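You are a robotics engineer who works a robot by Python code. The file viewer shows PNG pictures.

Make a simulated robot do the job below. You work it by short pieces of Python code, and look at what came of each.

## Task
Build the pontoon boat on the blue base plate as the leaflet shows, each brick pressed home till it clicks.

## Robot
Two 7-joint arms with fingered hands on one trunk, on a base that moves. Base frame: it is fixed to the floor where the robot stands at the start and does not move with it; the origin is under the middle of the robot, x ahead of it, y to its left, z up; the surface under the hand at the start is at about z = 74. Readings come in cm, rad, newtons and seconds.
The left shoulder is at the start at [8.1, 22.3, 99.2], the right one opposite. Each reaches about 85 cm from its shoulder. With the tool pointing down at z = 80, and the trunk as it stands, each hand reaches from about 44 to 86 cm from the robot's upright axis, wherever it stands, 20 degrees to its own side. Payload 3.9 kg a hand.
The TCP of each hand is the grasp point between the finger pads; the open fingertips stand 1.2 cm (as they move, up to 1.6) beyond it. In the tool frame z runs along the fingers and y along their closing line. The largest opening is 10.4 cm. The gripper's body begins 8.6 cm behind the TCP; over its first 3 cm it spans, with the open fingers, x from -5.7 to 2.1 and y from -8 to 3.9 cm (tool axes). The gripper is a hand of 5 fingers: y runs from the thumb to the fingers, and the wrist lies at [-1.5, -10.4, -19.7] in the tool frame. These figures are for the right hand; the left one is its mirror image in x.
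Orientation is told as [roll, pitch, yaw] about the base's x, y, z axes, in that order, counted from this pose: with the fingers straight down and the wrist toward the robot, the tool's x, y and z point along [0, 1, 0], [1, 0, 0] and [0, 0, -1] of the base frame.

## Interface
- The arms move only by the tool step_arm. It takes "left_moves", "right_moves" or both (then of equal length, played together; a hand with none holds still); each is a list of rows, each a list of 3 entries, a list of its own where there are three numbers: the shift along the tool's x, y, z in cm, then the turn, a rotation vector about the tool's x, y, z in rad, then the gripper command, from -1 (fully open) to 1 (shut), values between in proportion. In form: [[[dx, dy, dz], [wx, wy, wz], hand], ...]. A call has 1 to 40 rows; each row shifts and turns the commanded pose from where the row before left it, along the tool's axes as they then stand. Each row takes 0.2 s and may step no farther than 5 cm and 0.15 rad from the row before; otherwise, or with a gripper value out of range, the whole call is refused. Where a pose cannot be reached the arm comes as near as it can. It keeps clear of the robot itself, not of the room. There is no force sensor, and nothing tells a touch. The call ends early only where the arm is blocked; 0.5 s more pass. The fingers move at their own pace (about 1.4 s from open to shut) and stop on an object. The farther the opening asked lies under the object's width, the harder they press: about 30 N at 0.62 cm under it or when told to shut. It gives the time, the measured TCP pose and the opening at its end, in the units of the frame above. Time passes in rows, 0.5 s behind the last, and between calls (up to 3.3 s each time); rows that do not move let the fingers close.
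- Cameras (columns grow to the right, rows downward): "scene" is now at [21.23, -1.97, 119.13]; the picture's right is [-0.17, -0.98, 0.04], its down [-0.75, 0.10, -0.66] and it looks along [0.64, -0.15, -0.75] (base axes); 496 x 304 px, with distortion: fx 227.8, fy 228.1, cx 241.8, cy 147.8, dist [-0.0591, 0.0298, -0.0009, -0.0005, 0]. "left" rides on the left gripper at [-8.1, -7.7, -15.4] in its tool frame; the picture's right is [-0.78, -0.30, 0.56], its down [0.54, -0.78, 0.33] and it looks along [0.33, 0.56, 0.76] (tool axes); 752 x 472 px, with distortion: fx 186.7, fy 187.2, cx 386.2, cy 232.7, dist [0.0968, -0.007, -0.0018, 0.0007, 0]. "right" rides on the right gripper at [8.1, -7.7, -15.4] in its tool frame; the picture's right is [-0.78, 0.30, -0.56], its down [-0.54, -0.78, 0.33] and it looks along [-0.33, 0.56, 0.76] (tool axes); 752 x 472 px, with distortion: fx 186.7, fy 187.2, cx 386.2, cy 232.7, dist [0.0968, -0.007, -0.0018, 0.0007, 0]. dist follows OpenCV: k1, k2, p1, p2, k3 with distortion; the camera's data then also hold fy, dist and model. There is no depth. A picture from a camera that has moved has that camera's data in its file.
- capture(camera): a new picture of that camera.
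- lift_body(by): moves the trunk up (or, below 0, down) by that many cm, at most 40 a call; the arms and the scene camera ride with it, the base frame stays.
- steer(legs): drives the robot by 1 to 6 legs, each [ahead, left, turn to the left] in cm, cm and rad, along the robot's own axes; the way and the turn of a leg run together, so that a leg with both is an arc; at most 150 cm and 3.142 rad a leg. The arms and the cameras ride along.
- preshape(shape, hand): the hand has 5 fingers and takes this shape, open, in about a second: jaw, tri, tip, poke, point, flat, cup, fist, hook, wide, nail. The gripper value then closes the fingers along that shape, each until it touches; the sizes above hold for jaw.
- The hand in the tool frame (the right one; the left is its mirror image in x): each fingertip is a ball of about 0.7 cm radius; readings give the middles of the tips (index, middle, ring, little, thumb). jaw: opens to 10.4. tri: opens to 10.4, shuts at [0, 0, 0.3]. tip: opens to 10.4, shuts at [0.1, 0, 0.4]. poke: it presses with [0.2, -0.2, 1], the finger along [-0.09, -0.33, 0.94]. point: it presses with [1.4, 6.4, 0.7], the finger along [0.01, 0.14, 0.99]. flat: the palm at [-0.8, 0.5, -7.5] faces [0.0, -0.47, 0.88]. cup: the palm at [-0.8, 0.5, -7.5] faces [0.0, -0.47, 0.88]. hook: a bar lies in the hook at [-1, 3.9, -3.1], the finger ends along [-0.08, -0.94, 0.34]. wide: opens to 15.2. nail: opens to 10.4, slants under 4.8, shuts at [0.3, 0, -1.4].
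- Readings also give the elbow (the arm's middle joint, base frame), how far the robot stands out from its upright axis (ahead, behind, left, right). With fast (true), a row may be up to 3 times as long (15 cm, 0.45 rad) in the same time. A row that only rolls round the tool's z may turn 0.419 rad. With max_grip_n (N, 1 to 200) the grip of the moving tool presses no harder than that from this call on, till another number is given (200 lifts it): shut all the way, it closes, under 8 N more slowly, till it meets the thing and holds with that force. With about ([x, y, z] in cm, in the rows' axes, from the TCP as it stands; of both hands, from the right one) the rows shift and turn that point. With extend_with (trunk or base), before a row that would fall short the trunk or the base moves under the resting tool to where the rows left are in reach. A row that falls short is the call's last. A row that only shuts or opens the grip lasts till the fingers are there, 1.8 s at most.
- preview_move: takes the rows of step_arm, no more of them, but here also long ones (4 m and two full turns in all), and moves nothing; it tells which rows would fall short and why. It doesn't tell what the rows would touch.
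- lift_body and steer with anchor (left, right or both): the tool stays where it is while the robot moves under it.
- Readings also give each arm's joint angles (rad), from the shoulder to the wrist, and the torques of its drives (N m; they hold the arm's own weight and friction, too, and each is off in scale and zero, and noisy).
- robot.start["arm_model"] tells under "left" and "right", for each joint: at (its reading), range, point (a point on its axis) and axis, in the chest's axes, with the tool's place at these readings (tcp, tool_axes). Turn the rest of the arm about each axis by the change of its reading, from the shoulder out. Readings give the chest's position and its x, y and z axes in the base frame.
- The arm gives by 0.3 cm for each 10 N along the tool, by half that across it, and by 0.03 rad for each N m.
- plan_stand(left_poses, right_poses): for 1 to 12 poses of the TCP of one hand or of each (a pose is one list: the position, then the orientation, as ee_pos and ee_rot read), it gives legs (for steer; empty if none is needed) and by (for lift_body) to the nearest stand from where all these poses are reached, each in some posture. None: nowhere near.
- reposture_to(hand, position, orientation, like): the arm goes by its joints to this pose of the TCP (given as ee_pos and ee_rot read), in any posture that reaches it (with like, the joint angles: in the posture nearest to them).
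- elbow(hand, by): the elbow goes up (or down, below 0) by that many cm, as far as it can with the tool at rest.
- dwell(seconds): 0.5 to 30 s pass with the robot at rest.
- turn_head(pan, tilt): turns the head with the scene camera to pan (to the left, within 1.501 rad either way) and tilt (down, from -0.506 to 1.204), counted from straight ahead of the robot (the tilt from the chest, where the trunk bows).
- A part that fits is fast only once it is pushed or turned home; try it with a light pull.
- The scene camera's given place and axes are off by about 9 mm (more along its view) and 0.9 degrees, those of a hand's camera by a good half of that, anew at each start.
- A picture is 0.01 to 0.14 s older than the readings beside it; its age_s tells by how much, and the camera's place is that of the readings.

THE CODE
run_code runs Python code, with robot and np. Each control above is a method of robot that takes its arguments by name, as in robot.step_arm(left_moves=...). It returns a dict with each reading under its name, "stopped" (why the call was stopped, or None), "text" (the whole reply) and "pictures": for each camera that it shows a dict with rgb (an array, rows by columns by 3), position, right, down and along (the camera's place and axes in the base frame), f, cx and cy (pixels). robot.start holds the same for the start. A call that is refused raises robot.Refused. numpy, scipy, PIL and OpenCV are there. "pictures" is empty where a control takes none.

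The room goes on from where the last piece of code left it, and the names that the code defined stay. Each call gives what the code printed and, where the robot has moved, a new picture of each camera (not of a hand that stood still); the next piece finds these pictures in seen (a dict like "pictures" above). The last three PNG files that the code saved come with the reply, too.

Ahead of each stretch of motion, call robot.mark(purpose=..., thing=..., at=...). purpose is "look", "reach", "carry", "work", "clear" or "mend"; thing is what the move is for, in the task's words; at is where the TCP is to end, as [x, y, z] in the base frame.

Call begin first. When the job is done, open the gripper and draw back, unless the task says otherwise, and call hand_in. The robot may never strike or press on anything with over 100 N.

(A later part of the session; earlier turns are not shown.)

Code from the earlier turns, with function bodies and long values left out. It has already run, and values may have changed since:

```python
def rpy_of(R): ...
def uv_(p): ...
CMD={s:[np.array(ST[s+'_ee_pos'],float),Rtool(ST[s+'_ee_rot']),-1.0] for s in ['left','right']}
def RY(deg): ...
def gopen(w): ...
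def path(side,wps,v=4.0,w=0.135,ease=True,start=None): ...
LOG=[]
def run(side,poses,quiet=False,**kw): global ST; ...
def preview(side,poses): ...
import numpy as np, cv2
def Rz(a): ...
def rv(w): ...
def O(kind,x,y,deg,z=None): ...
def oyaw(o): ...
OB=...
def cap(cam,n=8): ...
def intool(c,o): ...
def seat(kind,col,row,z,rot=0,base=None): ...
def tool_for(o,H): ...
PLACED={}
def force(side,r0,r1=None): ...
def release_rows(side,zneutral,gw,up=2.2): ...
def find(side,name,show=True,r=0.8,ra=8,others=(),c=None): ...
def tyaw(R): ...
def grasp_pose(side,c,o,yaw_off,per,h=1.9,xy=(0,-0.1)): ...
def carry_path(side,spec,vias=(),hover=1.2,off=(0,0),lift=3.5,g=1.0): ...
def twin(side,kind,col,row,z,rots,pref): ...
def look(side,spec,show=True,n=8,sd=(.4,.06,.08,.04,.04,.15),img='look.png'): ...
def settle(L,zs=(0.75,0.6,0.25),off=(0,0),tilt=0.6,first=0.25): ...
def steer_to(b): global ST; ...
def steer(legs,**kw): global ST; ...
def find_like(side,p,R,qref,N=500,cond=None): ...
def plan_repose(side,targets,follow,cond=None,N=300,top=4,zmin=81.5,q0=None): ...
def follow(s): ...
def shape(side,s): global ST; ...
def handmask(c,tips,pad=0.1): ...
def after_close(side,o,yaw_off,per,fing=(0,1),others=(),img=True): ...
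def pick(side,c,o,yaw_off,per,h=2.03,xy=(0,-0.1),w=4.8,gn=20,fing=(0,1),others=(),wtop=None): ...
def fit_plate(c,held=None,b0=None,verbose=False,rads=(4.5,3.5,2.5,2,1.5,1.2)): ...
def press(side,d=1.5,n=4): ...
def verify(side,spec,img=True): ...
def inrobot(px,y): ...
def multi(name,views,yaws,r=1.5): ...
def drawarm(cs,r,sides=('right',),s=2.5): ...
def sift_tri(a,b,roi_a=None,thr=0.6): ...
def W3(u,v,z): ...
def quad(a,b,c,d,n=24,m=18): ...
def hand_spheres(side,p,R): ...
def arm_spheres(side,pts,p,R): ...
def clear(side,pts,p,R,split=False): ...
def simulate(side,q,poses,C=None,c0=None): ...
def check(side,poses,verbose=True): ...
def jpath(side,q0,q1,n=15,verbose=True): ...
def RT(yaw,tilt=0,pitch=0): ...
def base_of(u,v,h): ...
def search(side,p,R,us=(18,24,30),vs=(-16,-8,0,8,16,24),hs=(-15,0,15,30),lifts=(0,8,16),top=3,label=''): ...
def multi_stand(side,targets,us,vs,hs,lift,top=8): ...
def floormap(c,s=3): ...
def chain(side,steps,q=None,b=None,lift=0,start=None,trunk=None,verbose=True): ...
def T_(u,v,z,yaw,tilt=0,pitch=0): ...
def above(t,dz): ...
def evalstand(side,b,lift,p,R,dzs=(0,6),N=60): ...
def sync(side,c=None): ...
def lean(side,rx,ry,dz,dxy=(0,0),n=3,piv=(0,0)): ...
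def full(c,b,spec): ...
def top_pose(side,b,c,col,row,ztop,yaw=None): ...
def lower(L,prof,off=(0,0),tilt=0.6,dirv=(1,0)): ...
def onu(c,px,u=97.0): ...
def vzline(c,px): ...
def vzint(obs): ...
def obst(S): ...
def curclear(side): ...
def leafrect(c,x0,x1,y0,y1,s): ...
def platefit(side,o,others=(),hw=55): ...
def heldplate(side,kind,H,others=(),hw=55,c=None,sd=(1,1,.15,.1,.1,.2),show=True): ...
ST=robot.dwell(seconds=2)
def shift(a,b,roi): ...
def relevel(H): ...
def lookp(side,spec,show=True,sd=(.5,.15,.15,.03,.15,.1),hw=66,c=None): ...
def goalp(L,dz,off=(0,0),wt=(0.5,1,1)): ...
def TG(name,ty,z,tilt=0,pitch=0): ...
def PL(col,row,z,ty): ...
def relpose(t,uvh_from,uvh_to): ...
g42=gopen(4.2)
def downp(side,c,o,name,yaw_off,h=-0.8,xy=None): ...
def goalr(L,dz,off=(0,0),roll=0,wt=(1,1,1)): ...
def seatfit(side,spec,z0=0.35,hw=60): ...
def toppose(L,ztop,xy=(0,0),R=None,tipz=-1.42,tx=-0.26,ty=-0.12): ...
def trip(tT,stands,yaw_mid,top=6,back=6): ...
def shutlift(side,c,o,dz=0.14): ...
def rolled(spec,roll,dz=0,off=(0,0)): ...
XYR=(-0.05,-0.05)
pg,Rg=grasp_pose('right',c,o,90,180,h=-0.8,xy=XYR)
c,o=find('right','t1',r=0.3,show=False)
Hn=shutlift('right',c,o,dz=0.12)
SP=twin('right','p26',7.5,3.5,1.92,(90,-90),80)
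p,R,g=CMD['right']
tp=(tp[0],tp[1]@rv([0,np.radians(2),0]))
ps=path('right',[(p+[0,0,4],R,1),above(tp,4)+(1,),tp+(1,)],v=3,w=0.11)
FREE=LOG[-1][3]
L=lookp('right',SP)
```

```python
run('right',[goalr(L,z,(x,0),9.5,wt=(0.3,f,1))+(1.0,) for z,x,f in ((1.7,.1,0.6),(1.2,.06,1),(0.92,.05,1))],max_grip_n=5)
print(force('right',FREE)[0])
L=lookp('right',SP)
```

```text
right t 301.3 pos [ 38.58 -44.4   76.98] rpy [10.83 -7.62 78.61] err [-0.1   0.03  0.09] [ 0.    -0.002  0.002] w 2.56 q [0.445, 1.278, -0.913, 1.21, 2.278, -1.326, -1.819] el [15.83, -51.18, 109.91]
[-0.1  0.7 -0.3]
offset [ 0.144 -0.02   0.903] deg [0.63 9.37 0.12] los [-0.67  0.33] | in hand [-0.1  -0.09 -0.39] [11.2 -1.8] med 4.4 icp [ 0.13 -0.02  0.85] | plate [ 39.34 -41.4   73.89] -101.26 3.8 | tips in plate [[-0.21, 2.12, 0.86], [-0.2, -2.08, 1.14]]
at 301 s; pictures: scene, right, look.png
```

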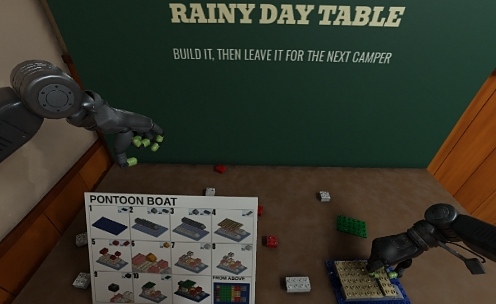

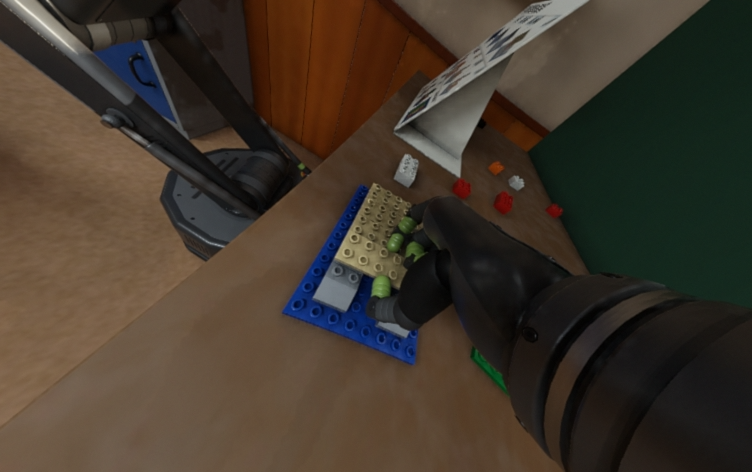

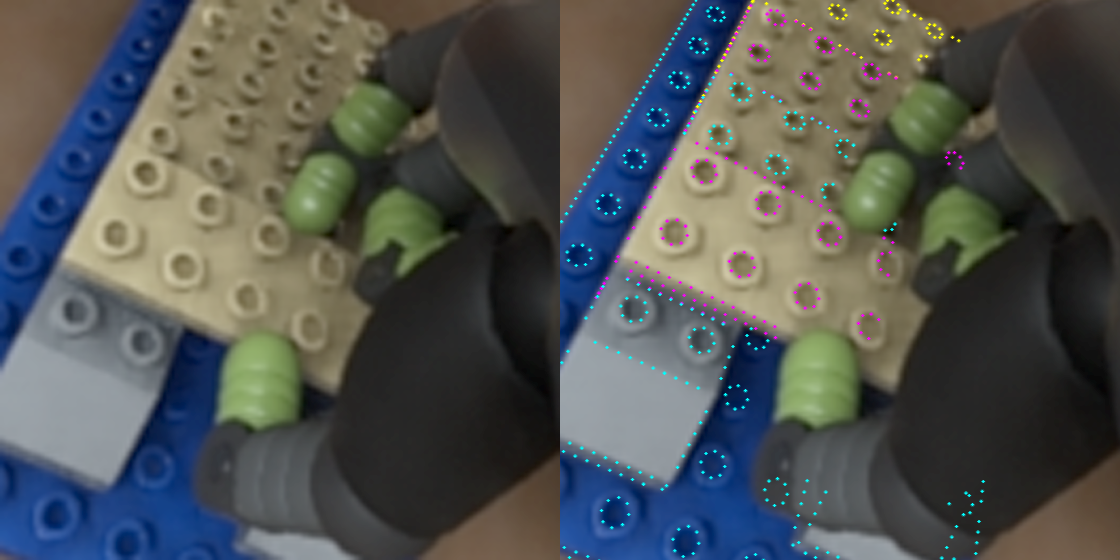

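```python
p,R,g=CMD['right'];B=L['b'][2]
run('right',[(p+B@[-0.09,0.02,-0.22],R,1.0)],max_grip_n=5)
print(force('right',FREE)[0])
L=lookp('right',SP)
```

```text
right t 301.7 pos [ 38.73 -44.43  76.71] rpy [10.83 -7.62 78.61] err [ 0.01 -0.09  0.04] [ 0.    -0.002  0.002] w 2.56 q [0.445, 1.271, -0.913, 1.201, 2.272, -1.326, -1.822] el [15.95, -51.49, 109.73]
[ 0.3  0.6 -0.3]
offset [0.093 0.018 0.598] deg [-0.23  9.21  0.61] los [-0.67  0.33] | in hand [-0.08 -0.09 -0.39] [10.3 -1.6] med 4.4 icp [0.1  0.01 0.57] | plate [ 39.36 -41.34  73.96] -101.26 3.9 | tips in plate [[-0.19, 2.12, 0.87], [-0.21, -2.07, 1.13]]
at 302 s; pictures: scene, look.png
```

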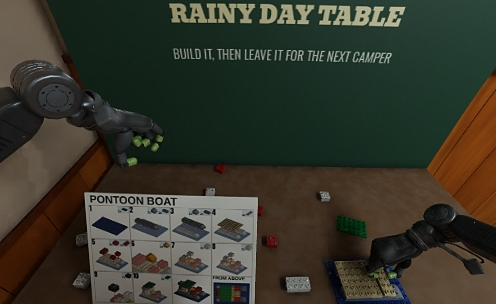

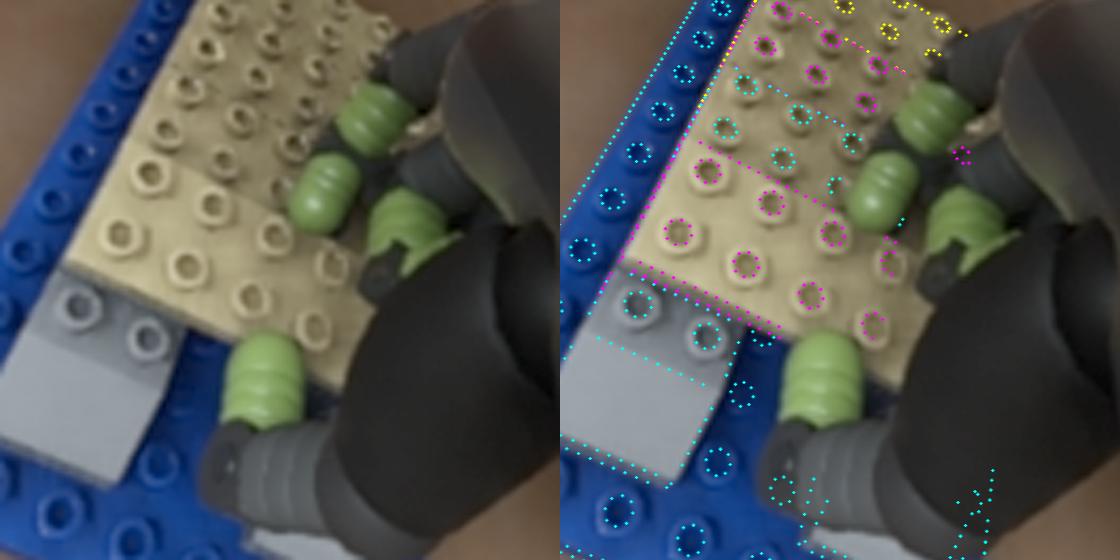

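```python
p,R,g=CMD['right'];B=L['b'][2]
run('right',[(p+B@[-0.06,0.0,0.03],Rz(np.radians(-0.3))@R,1.0)],max_grip_n=5)
L=lookp('right',SP,show=False)
```

```text
right t 302.2 pos [ 38.71 -44.38  76.73] rpy [10.83 -7.68 78.27] err [-0.02 -0.1   0.03] [ 0.001 -0.002  0.001] w 2.56 q [0.442, 1.272, -0.913, 1.206, 2.278, -1.319, -1.817] el [16.2, -51.55, 109.63]
offset [ 0.053 -0.012  0.632] deg [-0.29  9.09  0.38] los [-0.66  0.33] | in hand [-0.08 -0.1  -0.39] [10.3 -1.5] med 4.3 icp [ 0.07 -0.02  0.6 ] | plate [ 39.37 -41.3   73.99] -101.44 3.8 | tips in plate [[-0.19, 2.12, 0.86], [-0.21, -2.07, 1.12]]
at 302 s; pictures: scene
```

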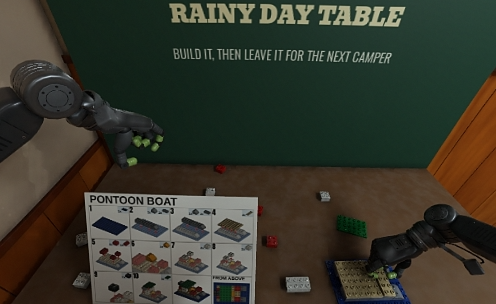

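```python
p,R,g=CMD['right'];g=gopen(3.5);Rv=RY(oyaw(L['b'])+180)
pt,_=toppose(L,0.64+0.45-0.15,xy=(-0.15,0.0),R=Rv)
run('right',[(p,R,g)],max_grip_n=5)
robot.mark(purpose='work',thing='tan 2x6 plate',at=[float(x) for x in np.round(pt,1)])
ps=path('right',[(p+[0,0,0.7],R,g),(pt+[0,0,1.0],Rv,g)],w=0.12)+[(pt+[0,0,1.0],Rv,1.0)]
run('right',ps,max_grip_n=20);FREE=LOG[-1][3]
L=seatfit('right',SP)
```

```text
right t 303.5 pos [ 38.71 -44.39  76.74] rpy [10.83 -7.62 78.09] err [-0.02 -0.11  0.04] [ 0.    -0.002 -0.002] w 3.5 q [0.44, 1.274, -0.913, 1.206, 2.279, -1.318, -1.817] el [16.2, -51.55, 109.63]
right t 306.6 pos [ 39.21 -44.24  78.42] rpy [1.100e-01 6.000e-02 7.872e+01] err [ 0.04 -0.04  0.06] [-0.001  0.002  0.003] w 0.01 q [0.354, 1.449, -0.902, 1.504, 2.244, -1.002, -1.796] el [13.39, -52.81, 114.62]
offset [-0.033  0.067  0.432] deg [ 2.3   8.44 -0.88] corner z (LN,LF,RN,RF) [0.48 0.85 0.01 0.39] icp [-0.089  0.093  0.308] zfit (array([0.358]), np.float64(4.3)) plate [ 39.51 -41.45  73.98] -101.29
tips in seat [[-0.83, -0.17, 3.16], [0.38, 0.05, 3.3]]
at 307 s; pictures: scene, right, look.png
```

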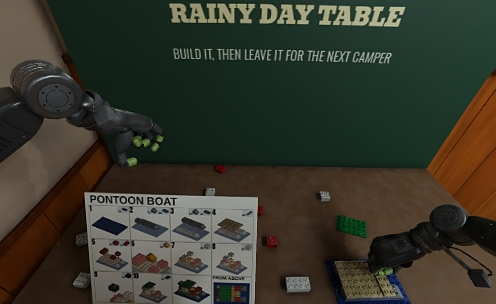

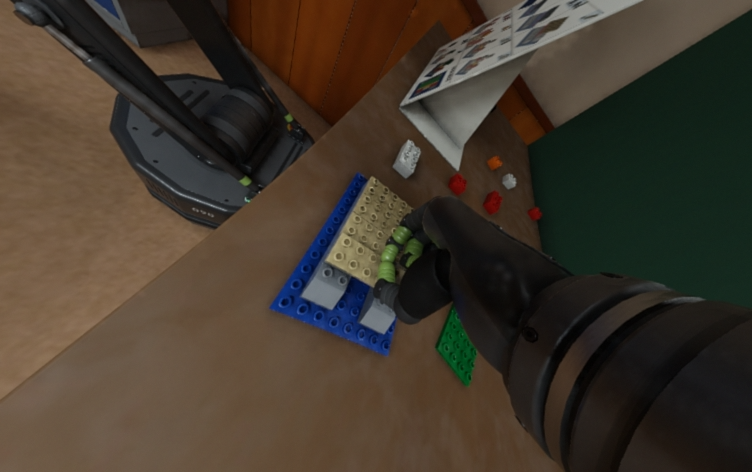

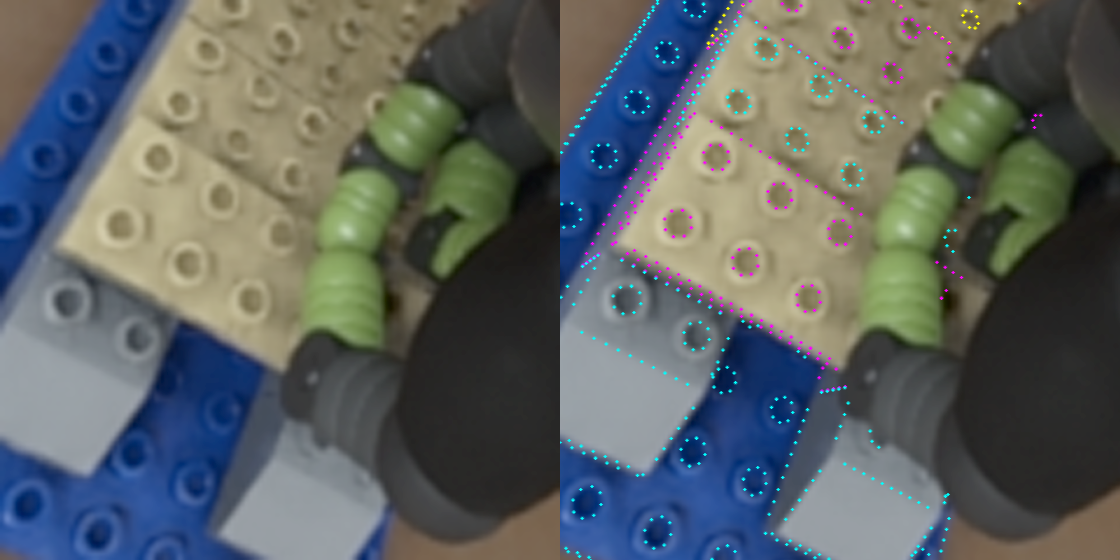

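```python
p,R,g=CMD['right'];B=L['b'][2];p1=p+B@[0.0,0.05,0]
run('right',[(p1+B@[x,0,-z],R,1) for z,x in ((0.55,0),(0.95,0.03),(1.3,0.1),(1.65,0.17))],max_grip_n=20)
print(force('right',FREE)[0]);L=seatfit('right',SP)
```

```text
right t 307.9 pos [ 39.15 -44.39  77.24] rpy [1.100e-01 6.000e-02 7.872e+01] err [-0.04 -0.02  0.53] [-0.001  0.002  0.003] w 0.01 q [0.346, 1.419, -0.904, 1.468, 2.239, -1.0, -1.819] el [13.47, -52.71, 113.36]
[ 0.1 -0.9 -4.2]
offset [0.015 0.036 0.431] deg [ 1.84  0.22 -0.33] corner z (LN,LF,RN,RF) [0.28 0.59 0.27 0.58] icp [0.    0.053 0.37 ] zfit (array([0.348]), np.float64(4.0)) plate [ 39.39 -41.36  73.93] -101.27
tips in seat [[-0.46, -0.15, 2.02], [0.58, -0.1, 2.15]]
at 308 s; pictures: scene, right, look.png
```

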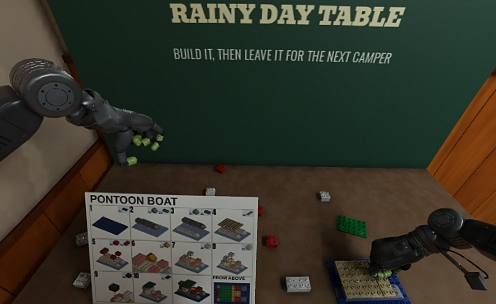

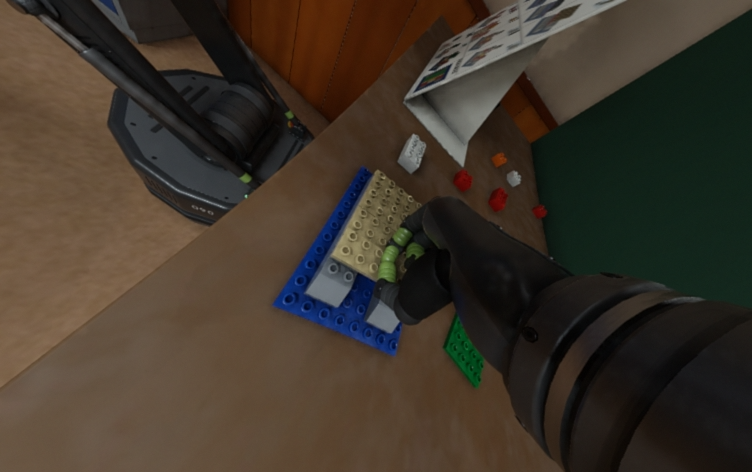

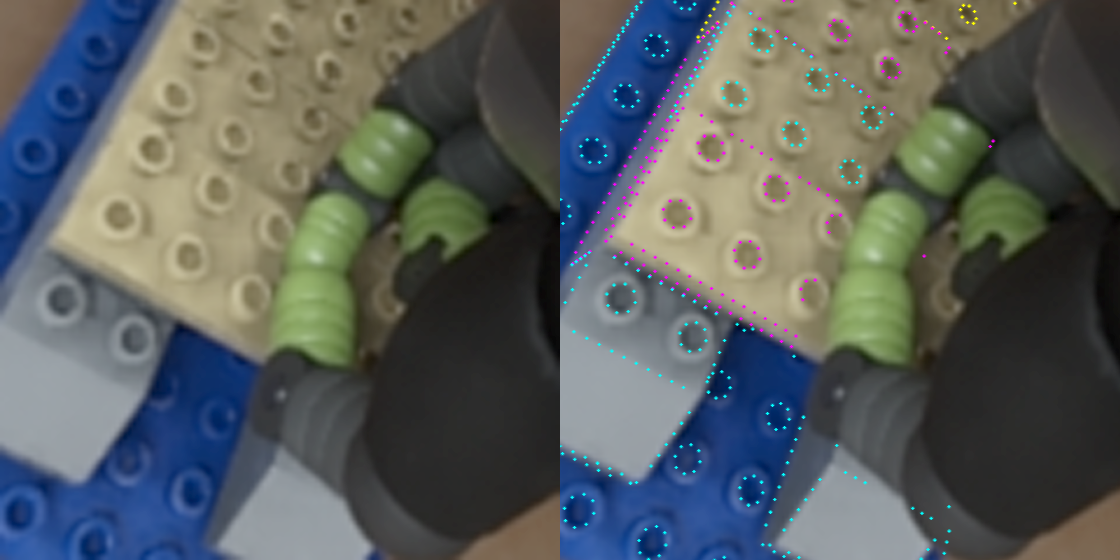

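```python
p,R,g=CMD['right']
run('right',[(p+B@[-0.17*min(z*2,1),0.05,-z],R,1) for z in (0.5,1.0,1.4)],max_grip_n=20)
c,b,z=verify('right',SP);full(c,b,SP)
```

```text
right t 309.0 pos [ 39.17 -44.42  76.79] rpy [-0.46  0.34 78.55] err [-0.11 -0.21  1.48] [-0.007 -0.007 -0.   ] w 0.01 q [0.344, 1.405, -0.901, 1.456, 2.232, -0.995, -1.824] el [13.19, -52.82, 113.16]
F [  3.8   1.7 -26.2] z (array([0.252]), np.float64(4.0)) z,tilt (array([ 0.16 , -0.028,  0.001]), np.float64(3.7)) in hand [ 0.35 -0.2   0.3 ] tips [[0.51, 0.14, -1.45], [-0.88, -0.15, -5.95], [0.37, -0.82, -1.59]] plate [ 39.46 -41.37  73.94] -101.27
  free fit [ 0.009 -0.004  0.186] [-1.38  0.01 -0.05] corner z (LN,LF,RN,RF) [0.3  0.07 0.3  0.07] cost 0.744
at 309 s; pictures: scene, right, look.png
```

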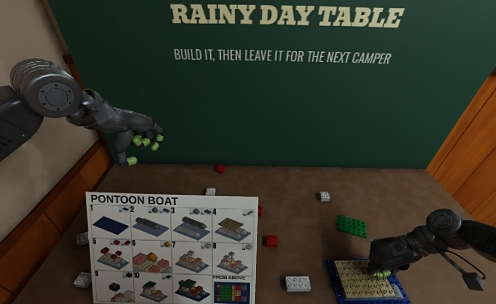

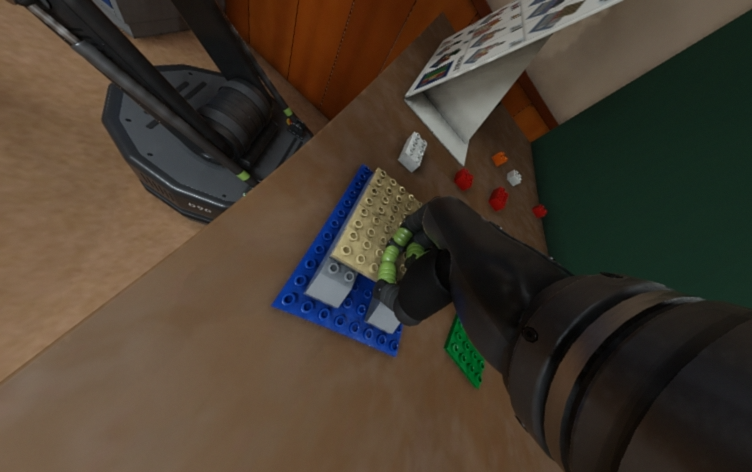

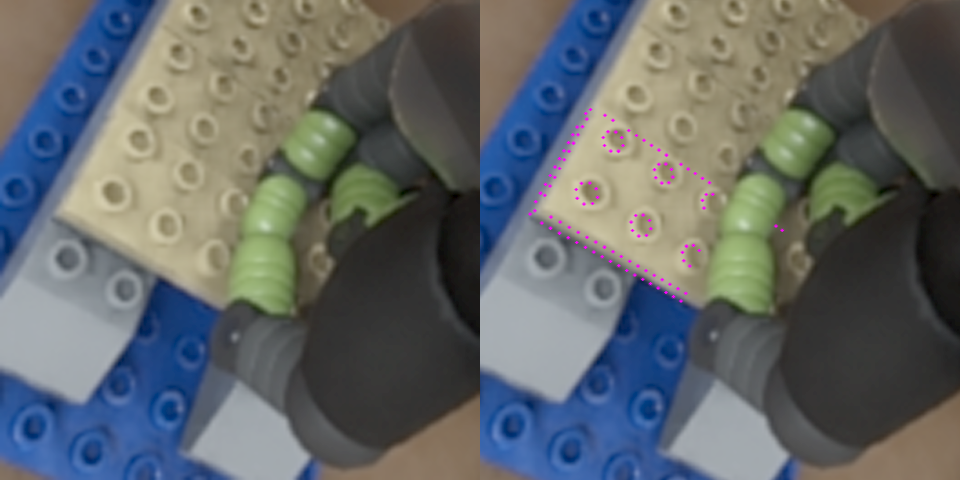

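```python
p,R,g=CMD['right']
run('right',[(p+B@[0,-0.1*z,-z],R,1) for z in (0.5,1.0)],max_grip_n=20)
c,b,z=verify('right',SP);full(c,b,SP)
```

```text
right t 309.9 pos [ 39.19 -44.3   76.5 ] rpy [-0.74  0.11 78.5 ] err [ 0.01 -0.11  2.19] [-0.005 -0.012 -0.001] w 0.18 q [0.337, 1.395, -0.897, 1.438, 2.236, -0.997, -1.838] el [13.96, -52.35, 112.81]
  plate fit rms 0.36 [-0.077  0.023  0.067  0.     0.     0.002]
F [  6.    2.1 -45.5] z (array([-0.016]), np.float64(3.7)) z,tilt (array([-0.043, -0.003, -0.012]), np.float64(3.7)) in hand [ 0.34 -0.23  0.04] tips [[0.42, 0.15, -1.66], [-0.88, -0.15, -5.95], [0.27, -0.8, -1.78]] plate [ 39.39 -41.34  74.03] -101.15
  free fit [ 0.016 -0.008 -0.017] [-0.27 -1.08  0.18] corner z (LN,LF,RN,RF) [-0.02 -0.07  0.04 -0.01] cost 0.672
at 310 s; pictures: scene, look.png
```

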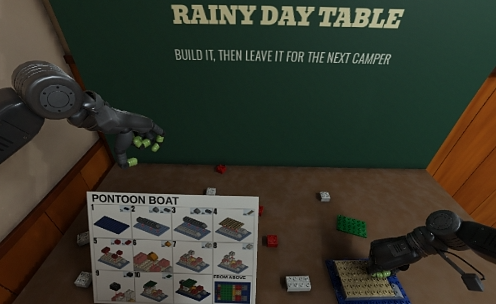

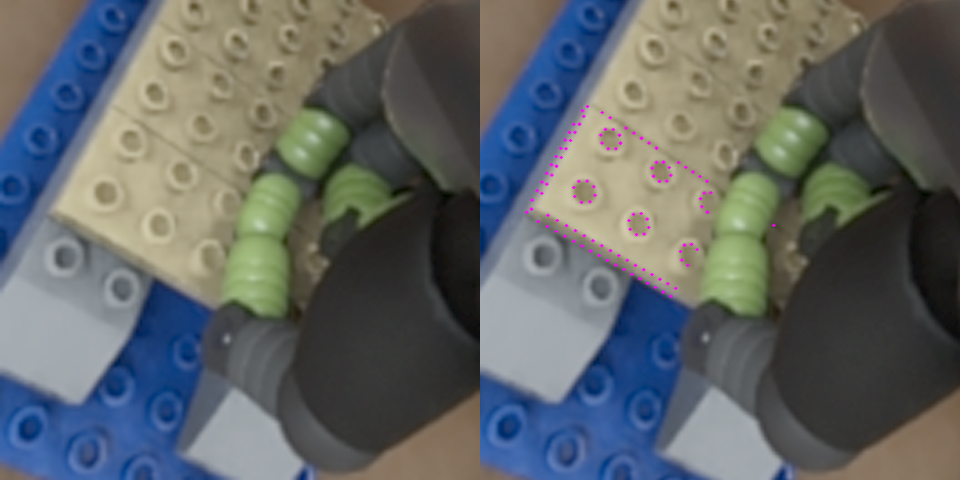

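```python
PLACED['t1']=SP;OB.pop('t1')
p,R,g=CMD['right']
robot.mark(purpose='clear',thing='tan 2x6 plate',at=[float(x) for x in np.round(p+[0,0,9],1)])
ps=path('right',[(p+[0,0,3.5],R,1),(p+[1,0,8],R,0.7),(p+[7,3,11],RY(74),0.2)]);check('right',ps);run('right',ps,max_grip_n=20)
c=cap('right');b,S=fit_plate(c,seat(*SP));OB['base']=O('base',b[1][0],b[1][1],oyaw(b))
for n in ('t4','t2','t3','t1'): print(n,end='');full(c,b,PLACED[n])
shape('right','tri')
r24=TG('r24',72.9,76)
robot.mark(purpose='reach',thing='red 2x4 brick',at=[float(x) for x in np.round(r24[0],1)])
ps=path('right',[(above(r24,9)[0]+[-4,-4,0],r24[1],gopen(8.2)),above(r24,4.5)+(gopen(8.2),)]);o_=check('right',ps+path('right',[r24+(0,)],start=ps[-1]))
run('right',ps);FREE=LOG[-1][3]
c,o=find('right','r24');print(np.round(intool(c,o)[0],2),c['tips'][[0,1,4]].tolist())
```

```text
clear arm 36.1 hand 24.3 | end arm 36.1 hand 24.3 | ikerr 0.000 margin 0.62 q end [ 0.56  1.35 -0.8   1.51  2.06 -1.15 -1.45] elbow z 113
right t 311.6 pos [ 46.08 -41.32  85.38] rpy [6.00e-02 1.10e-01 7.42e+01] err [-0.1  -0.13  0.07] [-0.002  0.002  0.003] w 3.92 q [0.585, 1.372, -0.841, 1.541, 2.068, -1.129, -1.44] el [15.71, -52.37, 113.43]
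  plate fit rms 0.37 [-0.157 -0.044  0.052  0.    -0.001 -0.005]
t4  free fit [-0.012  0.002  0.041] [ 0.93  0.86 -0.42] corner z (LN,LF,RN,RF) [-0.01  0.14 -0.06  0.09] cost 0.808
t2  free fit [ 0.001 -0.008  0.019] [ 0.66 -0.03 -0.39] corner z (LN,LF,RN,RF) [-0.04  0.07 -0.04  0.08] cost 0.991
t3  free fit [-0.009  0.002 -0.049] [ 0.43  0.48 -0.25] corner z (LN,LF,RN,RF) [-0.07  0.   -0.1  -0.03] cost 1.081
t1  free fit [-0.007  0.007  0.025] [ 0.49  1.09 -0.12] corner z (LN,LF,RN,RF) [ 0.02  0.1  -0.05  0.04] cost 1.093
[[0.74, 5.59, 0.4], [-0.9, 5.64, 0.42], [-2.5, -0.71, -5.57], [-3.72, -0.83, -6.14], [0.05, -5.85, 0.24]] 9.68
clear arm 12.6 hand 6.8 | end arm 12.6 hand 8.8 | ikerr 0.000 margin 0.69 q end [ 1.01  0.37 -1.    0.73  1.54 -0.97 -1.05] elbow z 103
right t 316.0 pos [ 70.05 -16.85  80.41] rpy [-0.23 -0.29 60.28] err [-0.1  -0.02 -0.09] [ 0.002 -0.006  0.002] w 8.23 q [1.03, 0.457, -1.007, 0.906, 1.504, -1.019, -0.916] el [36.68, -34.35, 104.05]
r24 [ 70.37 -16.92  73.96] 59.9 med 1.5 rms 0.31
[-0.33  0.21  6.46] [[0.91, 4.82, 0.44], [-0.96, 4.76, 0.37], [-0.01, -4.91, 0.33]]
at 316 s; pictures: scene, right, left, find.png
```

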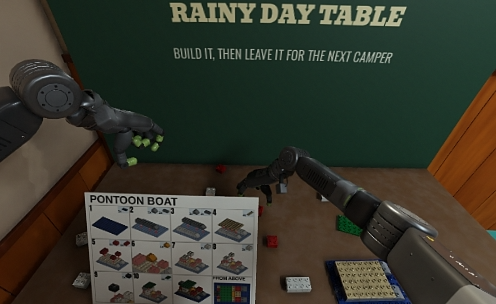

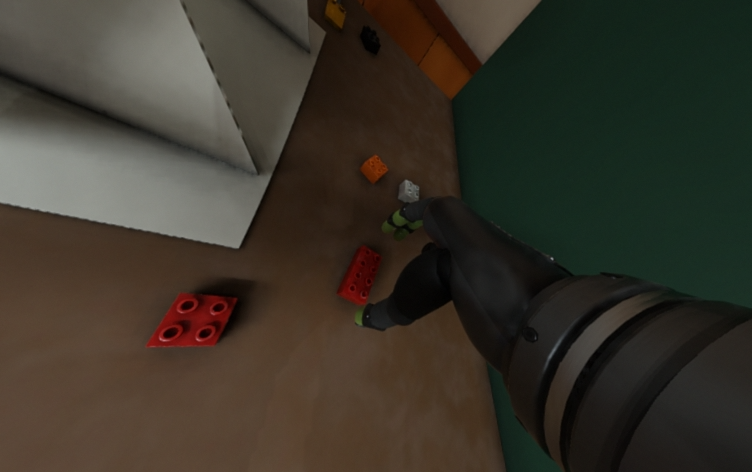

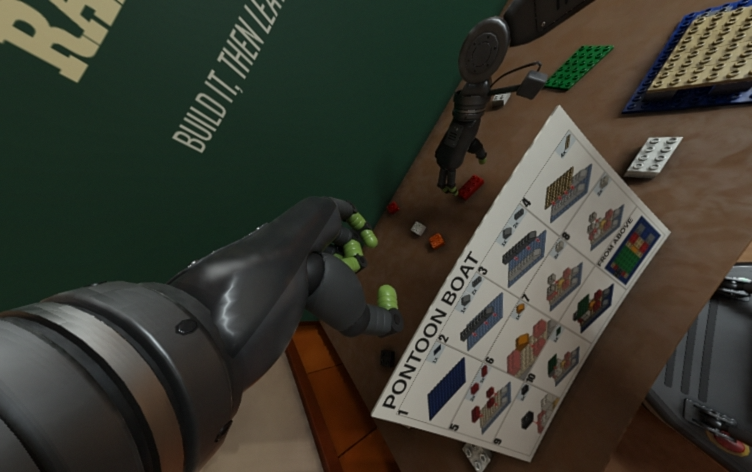

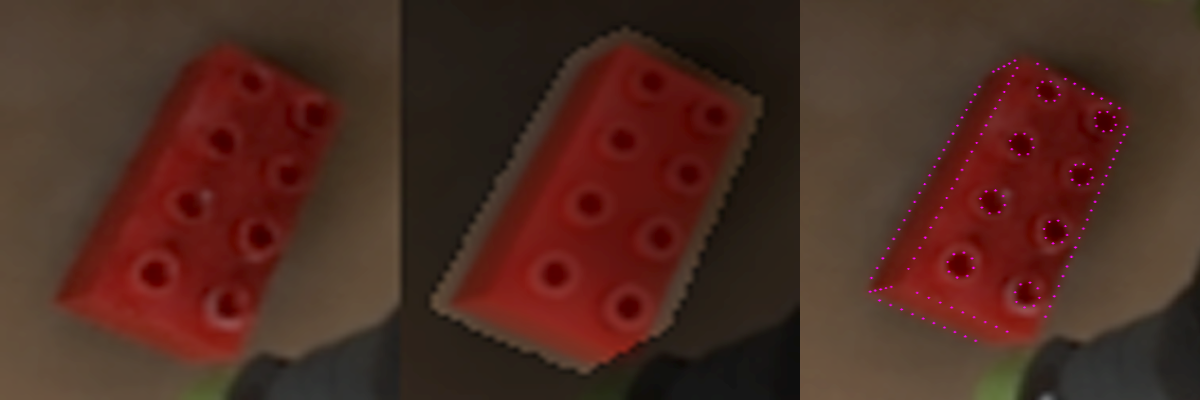

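```python
o2=pick('right',c,o,0,180,h=2.0,xy=(0,-0.1),w=7.8,gn=20,fing=(0,1),wtop=8.2)
SP=twin('right','b24',1.5,3.5,2.56,(90,-90),-12);print(SP)
ps,pp,Rp=carry_path('right',SP,vias=[(W3(62,-16,84),35)],hover=2.0,lift=4)
o_=check('right',ps);print(np.round(pp,1),tyaw(Rp))
```

```text
right t 318.5 pos [ 70.59 -16.78  76.02] rpy [-0.06 -0.11 59.7 ] err [-0.03 -0.06 -0.01] [ 0.001 -0.002 -0.003] w 6.04 q [1.0, 0.368, -0.981, 0.717, 1.52, -0.97, -1.054] el [37.43, -31.35, 102.89]
in hand [-0.03 -0.24  2.12] yaw rel 0.2 tilt [ 0.4 -0.7] z 73.96 tips [[0.9, 3.51, 0.37], [-0.9, 3.48, 0.41], [0.03, -3.97, 0.29]] med 1.1
('b24', 1.5, 3.5, 2.56, 90)
clear arm 12.5 hand 6.3 | end arm 27.0 hand 18.8 | ikerr 0.000 margin 0.19 q end [ 0.28  1.53 -1.    2.29  0.23 -0.87  1.52] elbow z 117
[ 40.8 -35.1  81.3] -11.63300124319402
at 318 s; pictures: scene, right, held.png
```

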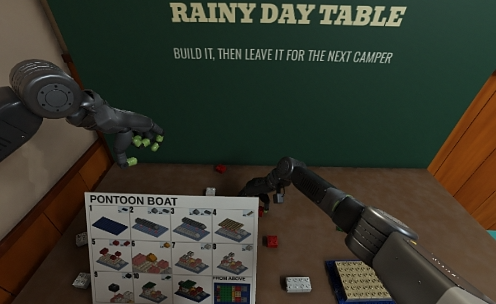

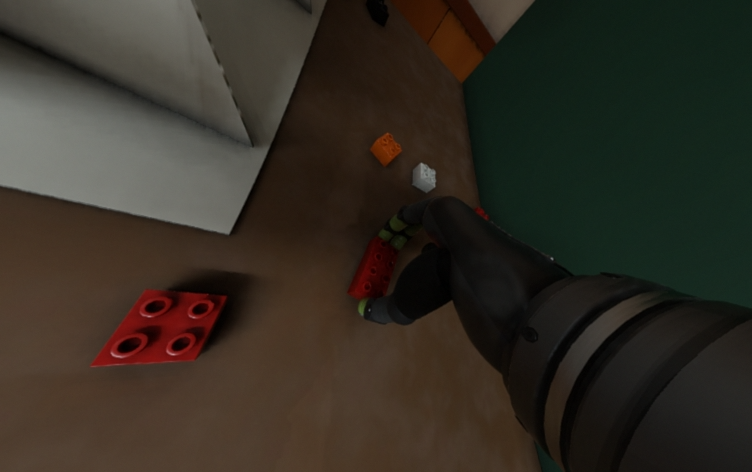

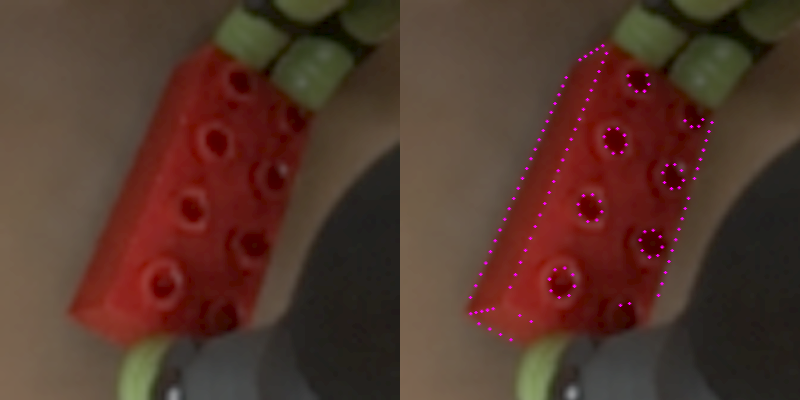

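```python
preview('right',ps)
robot.mark(purpose='carry',thing='red 2x4 brick',at=[float(x) for x in np.round(pp-[0,0,2],1)])
run('right',ps,max_grip_n=20);FREE=LOG[-1][3]
L=look('right',SP)
```

```text
14 rows: every row is in reach
right t 321.8 pos [ 40.54 -35.25  81.29] rpy [  0.06  -0.06 -11.4 ] err [-0.22 -0.1   0.01] [ 0.001 -0.001  0.004] w 5.54 q [0.258, 1.524, -0.993, 2.281, 0.218, -0.871, 1.524] el [11.75, -52.99, 116.72]
  plate fit rms 0.39 [ 0.039  0.003 -0.114  0.001 -0.     0.001]
offset [ 0.09  -0.183  2.075] deg [ 0.18  0.54 -0.44] | if centred z=1.98 [ 0.14 -0.14] | in hand [-0.01 -0.22  2.1 ] med 3.2 | plate [ 39.27 -41.39  73.85] -101.42 4.1 | camTCP [ 40.55 -35.2   81.23] | tips [[0.92, 3.4, 0.34], [-0.81, 3.37, 0.38], [0.01, -3.87, 0.3]]
at 322 s; pictures: scene, right, look.png
```

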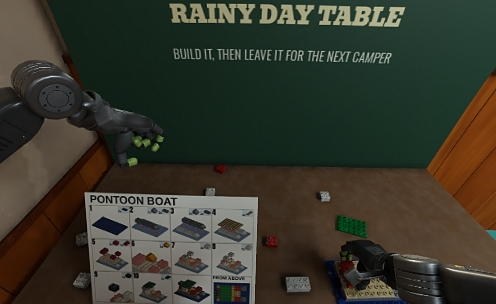

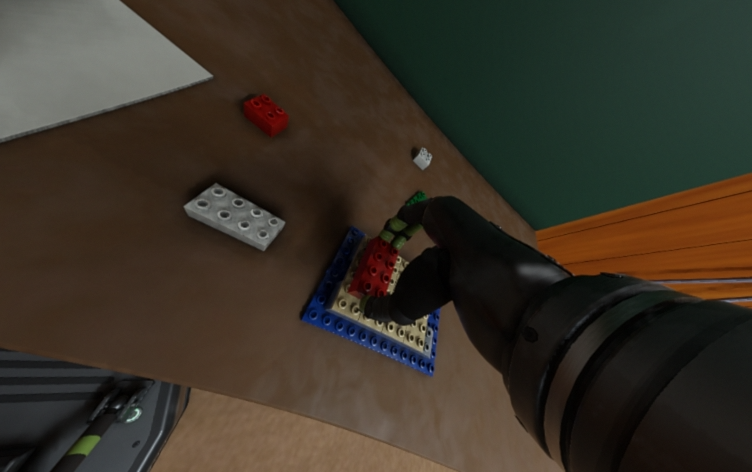

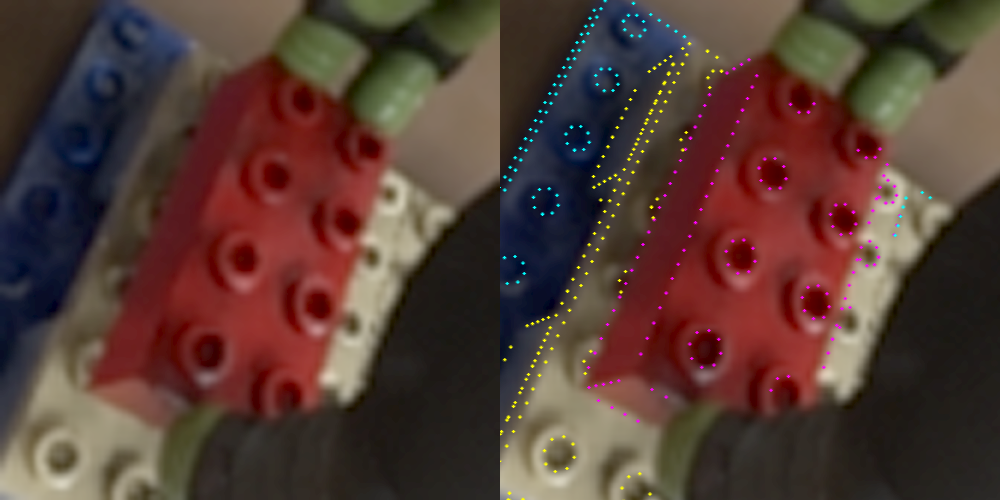

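```python
settle(L,zs=(1.2,0.7,0.45,0.25),first=0.2)
print(force('right',FREE)[0]);L=look('right',SP)
```

```text
right t 323.8 pos [ 40.84 -35.11  79.53] rpy [ -0.34  -0.06 -11.34] err [-0.13 -0.02  0.07] [-0.001 -0.003 -0.003] w 5.52 q [0.246, 1.47, -1.0, 2.236, 0.185, -0.878, 1.513] el [12.44, -52.87, 114.71]
[ 1.2  0.2 -1.6]
  plate fit rms 0.37 [-0.057  0.113 -0.018  0.001 -0.001 -0.023]
offset [-0.007  0.015  0.364] deg [0.63 0.05 0.14] | if centred z=0.37 [-0.01  0.01] | in hand [ 0.03 -0.22  2.07] med 3.0 | plate [ 39.21 -41.27  73.94] -102.71 4.1 | camTCP [ 40.84 -35.08  79.59] | tips [[0.92, 3.4, 0.34], [-0.9, 3.44, 0.3], [0.17, -3.9, 0.3]]
at 324 s; pictures: scene, right, left, look.png
```

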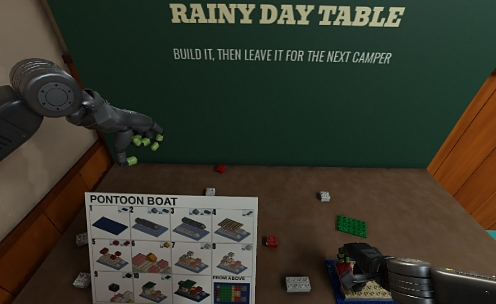

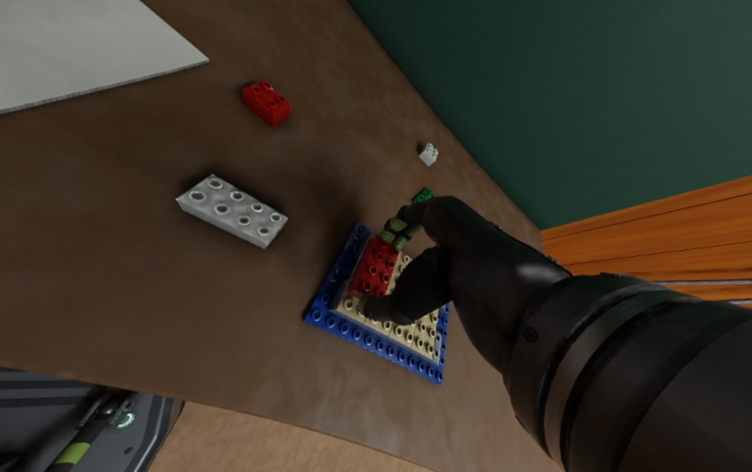

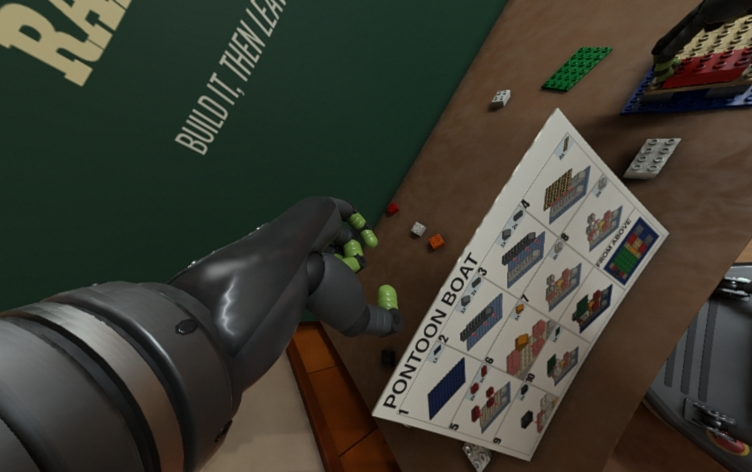

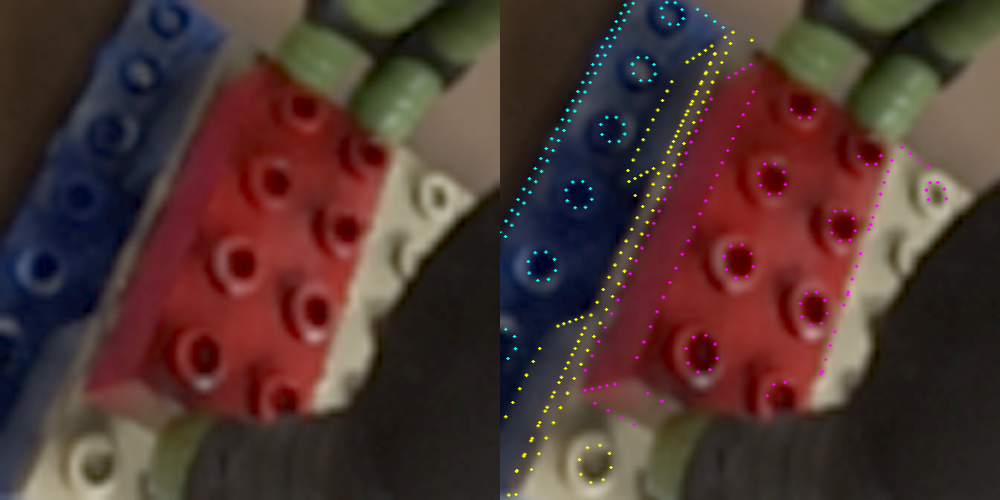

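```python
robot.mark(purpose='work',thing='red 2x4 brick',at=[float(x) for x in np.round(CMD['right'][0]-[0,0,0.3],1)])
zn=CMD['right'][0][2]
press('right',1.7)
c,b,z=verify('right',SP);full(c,b,SP)
```

```text
right t 325.2 pos [ 41.04 -35.18  79.01] rpy [ -0.52  -0.57 -11.46] err [ 0.07 -0.09  1.25] [-0.006 -0.011 -0.005] w 5.14 q [0.237, 1.45, -1.002, 2.215, 0.159, -0.873, 1.522] el [12.45, -52.93, 114.15]
  plate fit rms 0.39 [-0.12  -0.004 -0.162  0.    -0.    -0.003]
F [  2.3   1.7 -25.4] z (array([0.009]), np.float64(2.8)) z,tilt (array([0.01 , 0.003, 0.011]), np.float64(2.7)) in hand [-0.05 -0.32  1.89] tips [[0.79, 3.3, 0.34], [-0.85, 3.26, 0.25], [0.06, -3.87, 0.31]] plate [ 39.09 -41.28  73.8 ] -102.88
  free fit [-0.033  0.021  0.016] [0.63 0.93 0.41] corner z (LN,LF,RN,RF) [ 0.01  0.08 -0.05  0.03] cost 0.521
at 325 s; pictures: scene, right, look.png
```

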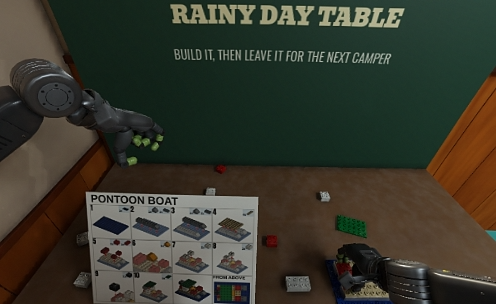

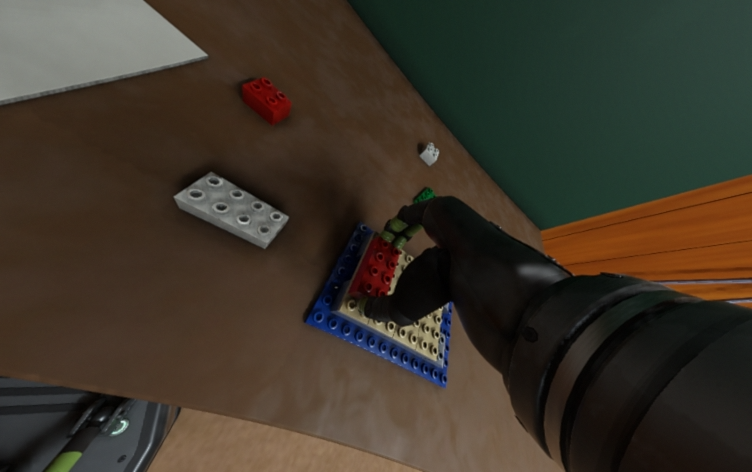

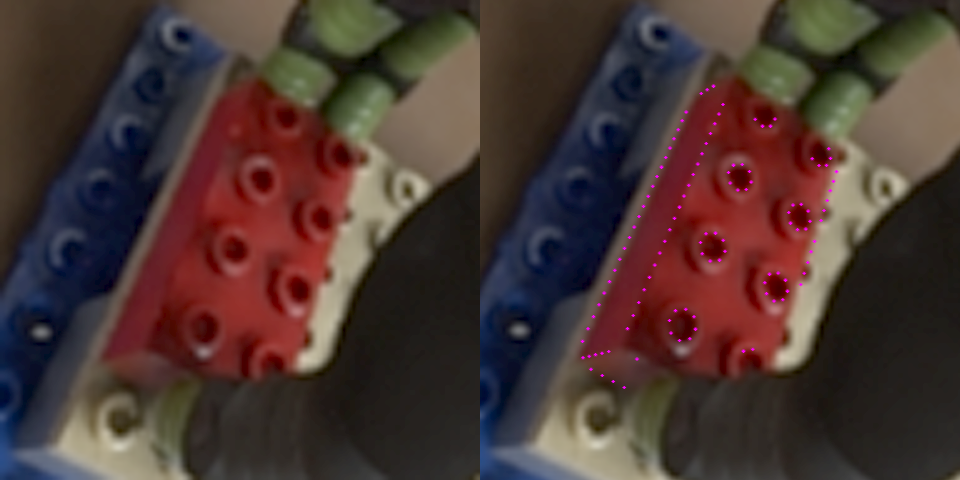

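```python
PLACED['r24']=SP;OB.pop('r24')
robot.mark(purpose='clear',thing='red 2x4 brick',at=[float(x) for x in np.round(CMD['right'][0]+[0,0,6],1)])
rows=release_rows('right',79.0,7.8);run('right',rows,quiet=True)
p,R,g=CMD['right'];r1=TG('r1',87.3,76)
robot.mark(purpose='reach',thing='red 2x2 brick',at=[float(x) for x in np.round(r1[0],1)])
ps=path('right',[(p+[0,0,4.5],R,g),T_(55,-16,86,45)+(gopen(6),),above(r1,4.5)+(gopen(5),)]);o_=check('right',ps+path('right',[r1+(0,)],start=ps[-1]))
assert o_[:,:2].min()>3
run('right',ps);FREE=LOG[-1][3]
c,o=find('right','r1');print(np.round(intool(c,o)[0],2),c['tips'][[0,1,4]].tolist())
```

```text
clear arm 12.8 hand 8.8 | end arm 13.4 hand 9.1 | ikerr 0.000 margin 0.19 q end [ 0.76  0.75 -0.99  1.39  1.56 -1.01 -1.02] elbow z 101
right t 330.7 pos [ 56.41 -19.34  80.54] rpy [ 0.17  0.   74.48] err [-0.19 -0.07  0.04] [ 0.001  0.003 -0.002] w 4.95 q [0.827, 0.812, -1.018, 1.497, 1.576, -1.045, -0.923] el [27.97, -43.72, 103.72]
r1 [ 56.89 -19.36  73.96] -14.8 med 1.2 rms 0.34
[-0.42  0.16  6.45] [[0.9, 3.22, 0.44], [-0.87, 3.27, 0.4], [0.08, -3.28, 0.28]]
at 331 s; pictures: scene, right, left, find.png
```

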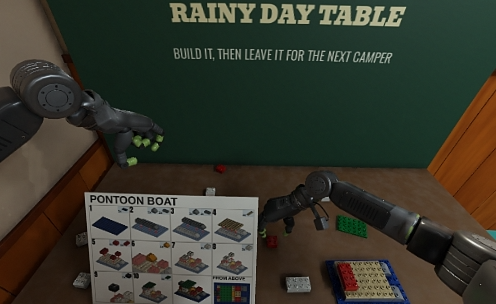

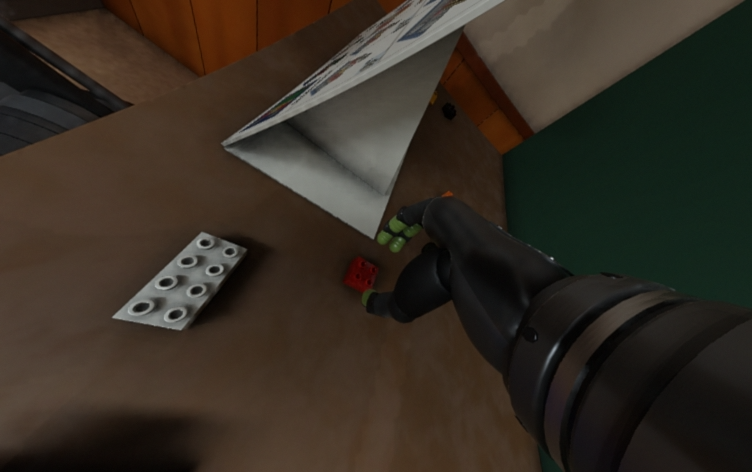

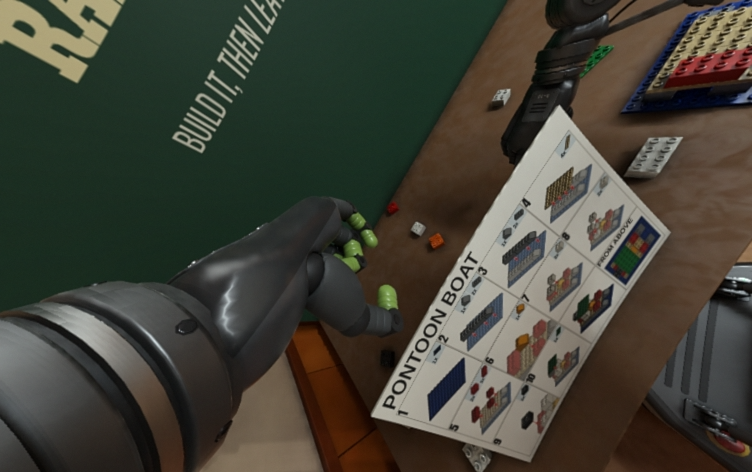

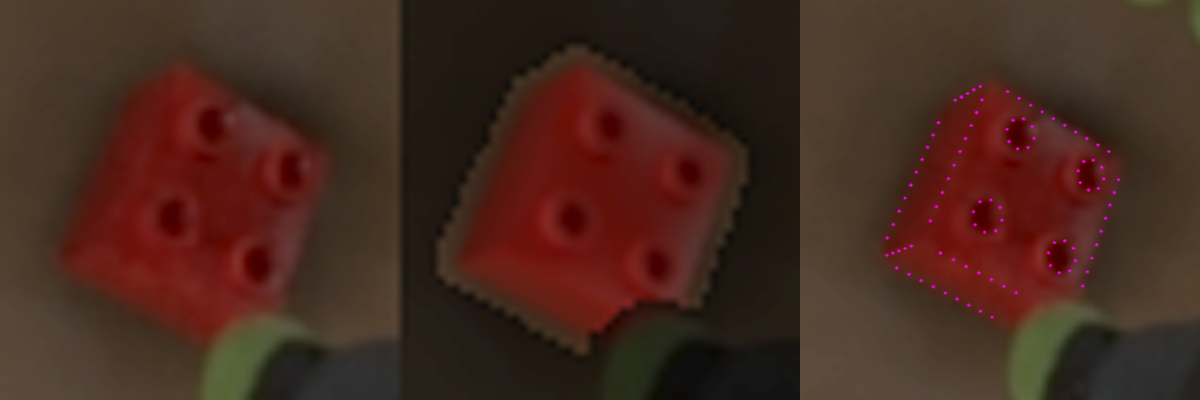

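```python
o2=pick('right',c,o,90,90,h=1.9,xy=(0,-0.1),w=4.7,gn=15,fing=(0,1))
SP=twin('right','b22',7.5,5.5,2.56,(0,90,180,-90),78);print(SP)
ps,pp,Rp=carry_path('right',SP,vias=[(W3(55,-20,85),76)],hover=1.8,lift=4)
o_=check('right',ps);print(np.round(pp,1),tyaw(Rp))
assert o_[:,:2].min()>3 and ST['right_grip_width']>2
robot.mark(purpose='carry',thing='red 2x2 brick',at=[float(x) for x in np.round(pp-[0,0,2],1)])
run('right',ps,max_grip_n=15);FREE=LOG[-1][3]
L=look('right',SP)
```

```text
right t 333.2 pos [ 56.96 -19.25  75.81] rpy [ 0.11  0.17 74.94] err [-0.11 -0.11 -0.09] [-0.002  0.003 -0.006] w 2.61 q [0.778, 0.744, -1.023, 1.367, 1.576, -1.004, -1.037] el [28.55, -41.7, 101.37]
in hand [-0.08 -0.14  1.9 ] yaw rel 2.0 tilt [0.  0.4] z 73.95 tips [[0.91, 1.95, 0.39], [-0.74, 2.0, 0.44], [0.05, -2.15, 0.32]] med 1.1
('b22', 7.5, 5.5, 2.56, 90)
clear arm 13.0 hand 8.8 | end arm 40.7 hand 28.8 | ikerr 0.000 margin 0.62 q end [ 0.42  1.45 -0.88  1.49  2.23 -1.05 -1.7 ] elbow z 115
[ 41.5 -45.   80.9] 75.12584479786096
right t 336.2 pos [ 41.37 -45.03  80.78] rpy [ 3.400e-01 -6.000e-02  7.534e+01] err [-0.08 -0.07 -0.08] [0.002 0.006 0.004] w 2.48 q [0.4, 1.44, -0.855, 1.473, 2.225, -1.058, -1.709] el [13.62, -52.66, 114.3]
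offset [ 0.335 -0.244  1.673] deg [ 0.   -0.12 -0.7 ] | if centred z=1.07 [0.06 0.05] | in hand [-0.11 -0.16  1.9 ] med 1.8 | plate [ 39.24 -41.1   73.99] -102.49 4.1 | camTCP [ 41.3  -45.01  80.77] | tips [[0.88, 1.8, 0.47], [-0.92, 1.88, 0.39], [0.05, -2.15, 0.32]]
at 336 s; pictures: scene, right, held.png, look.png
```

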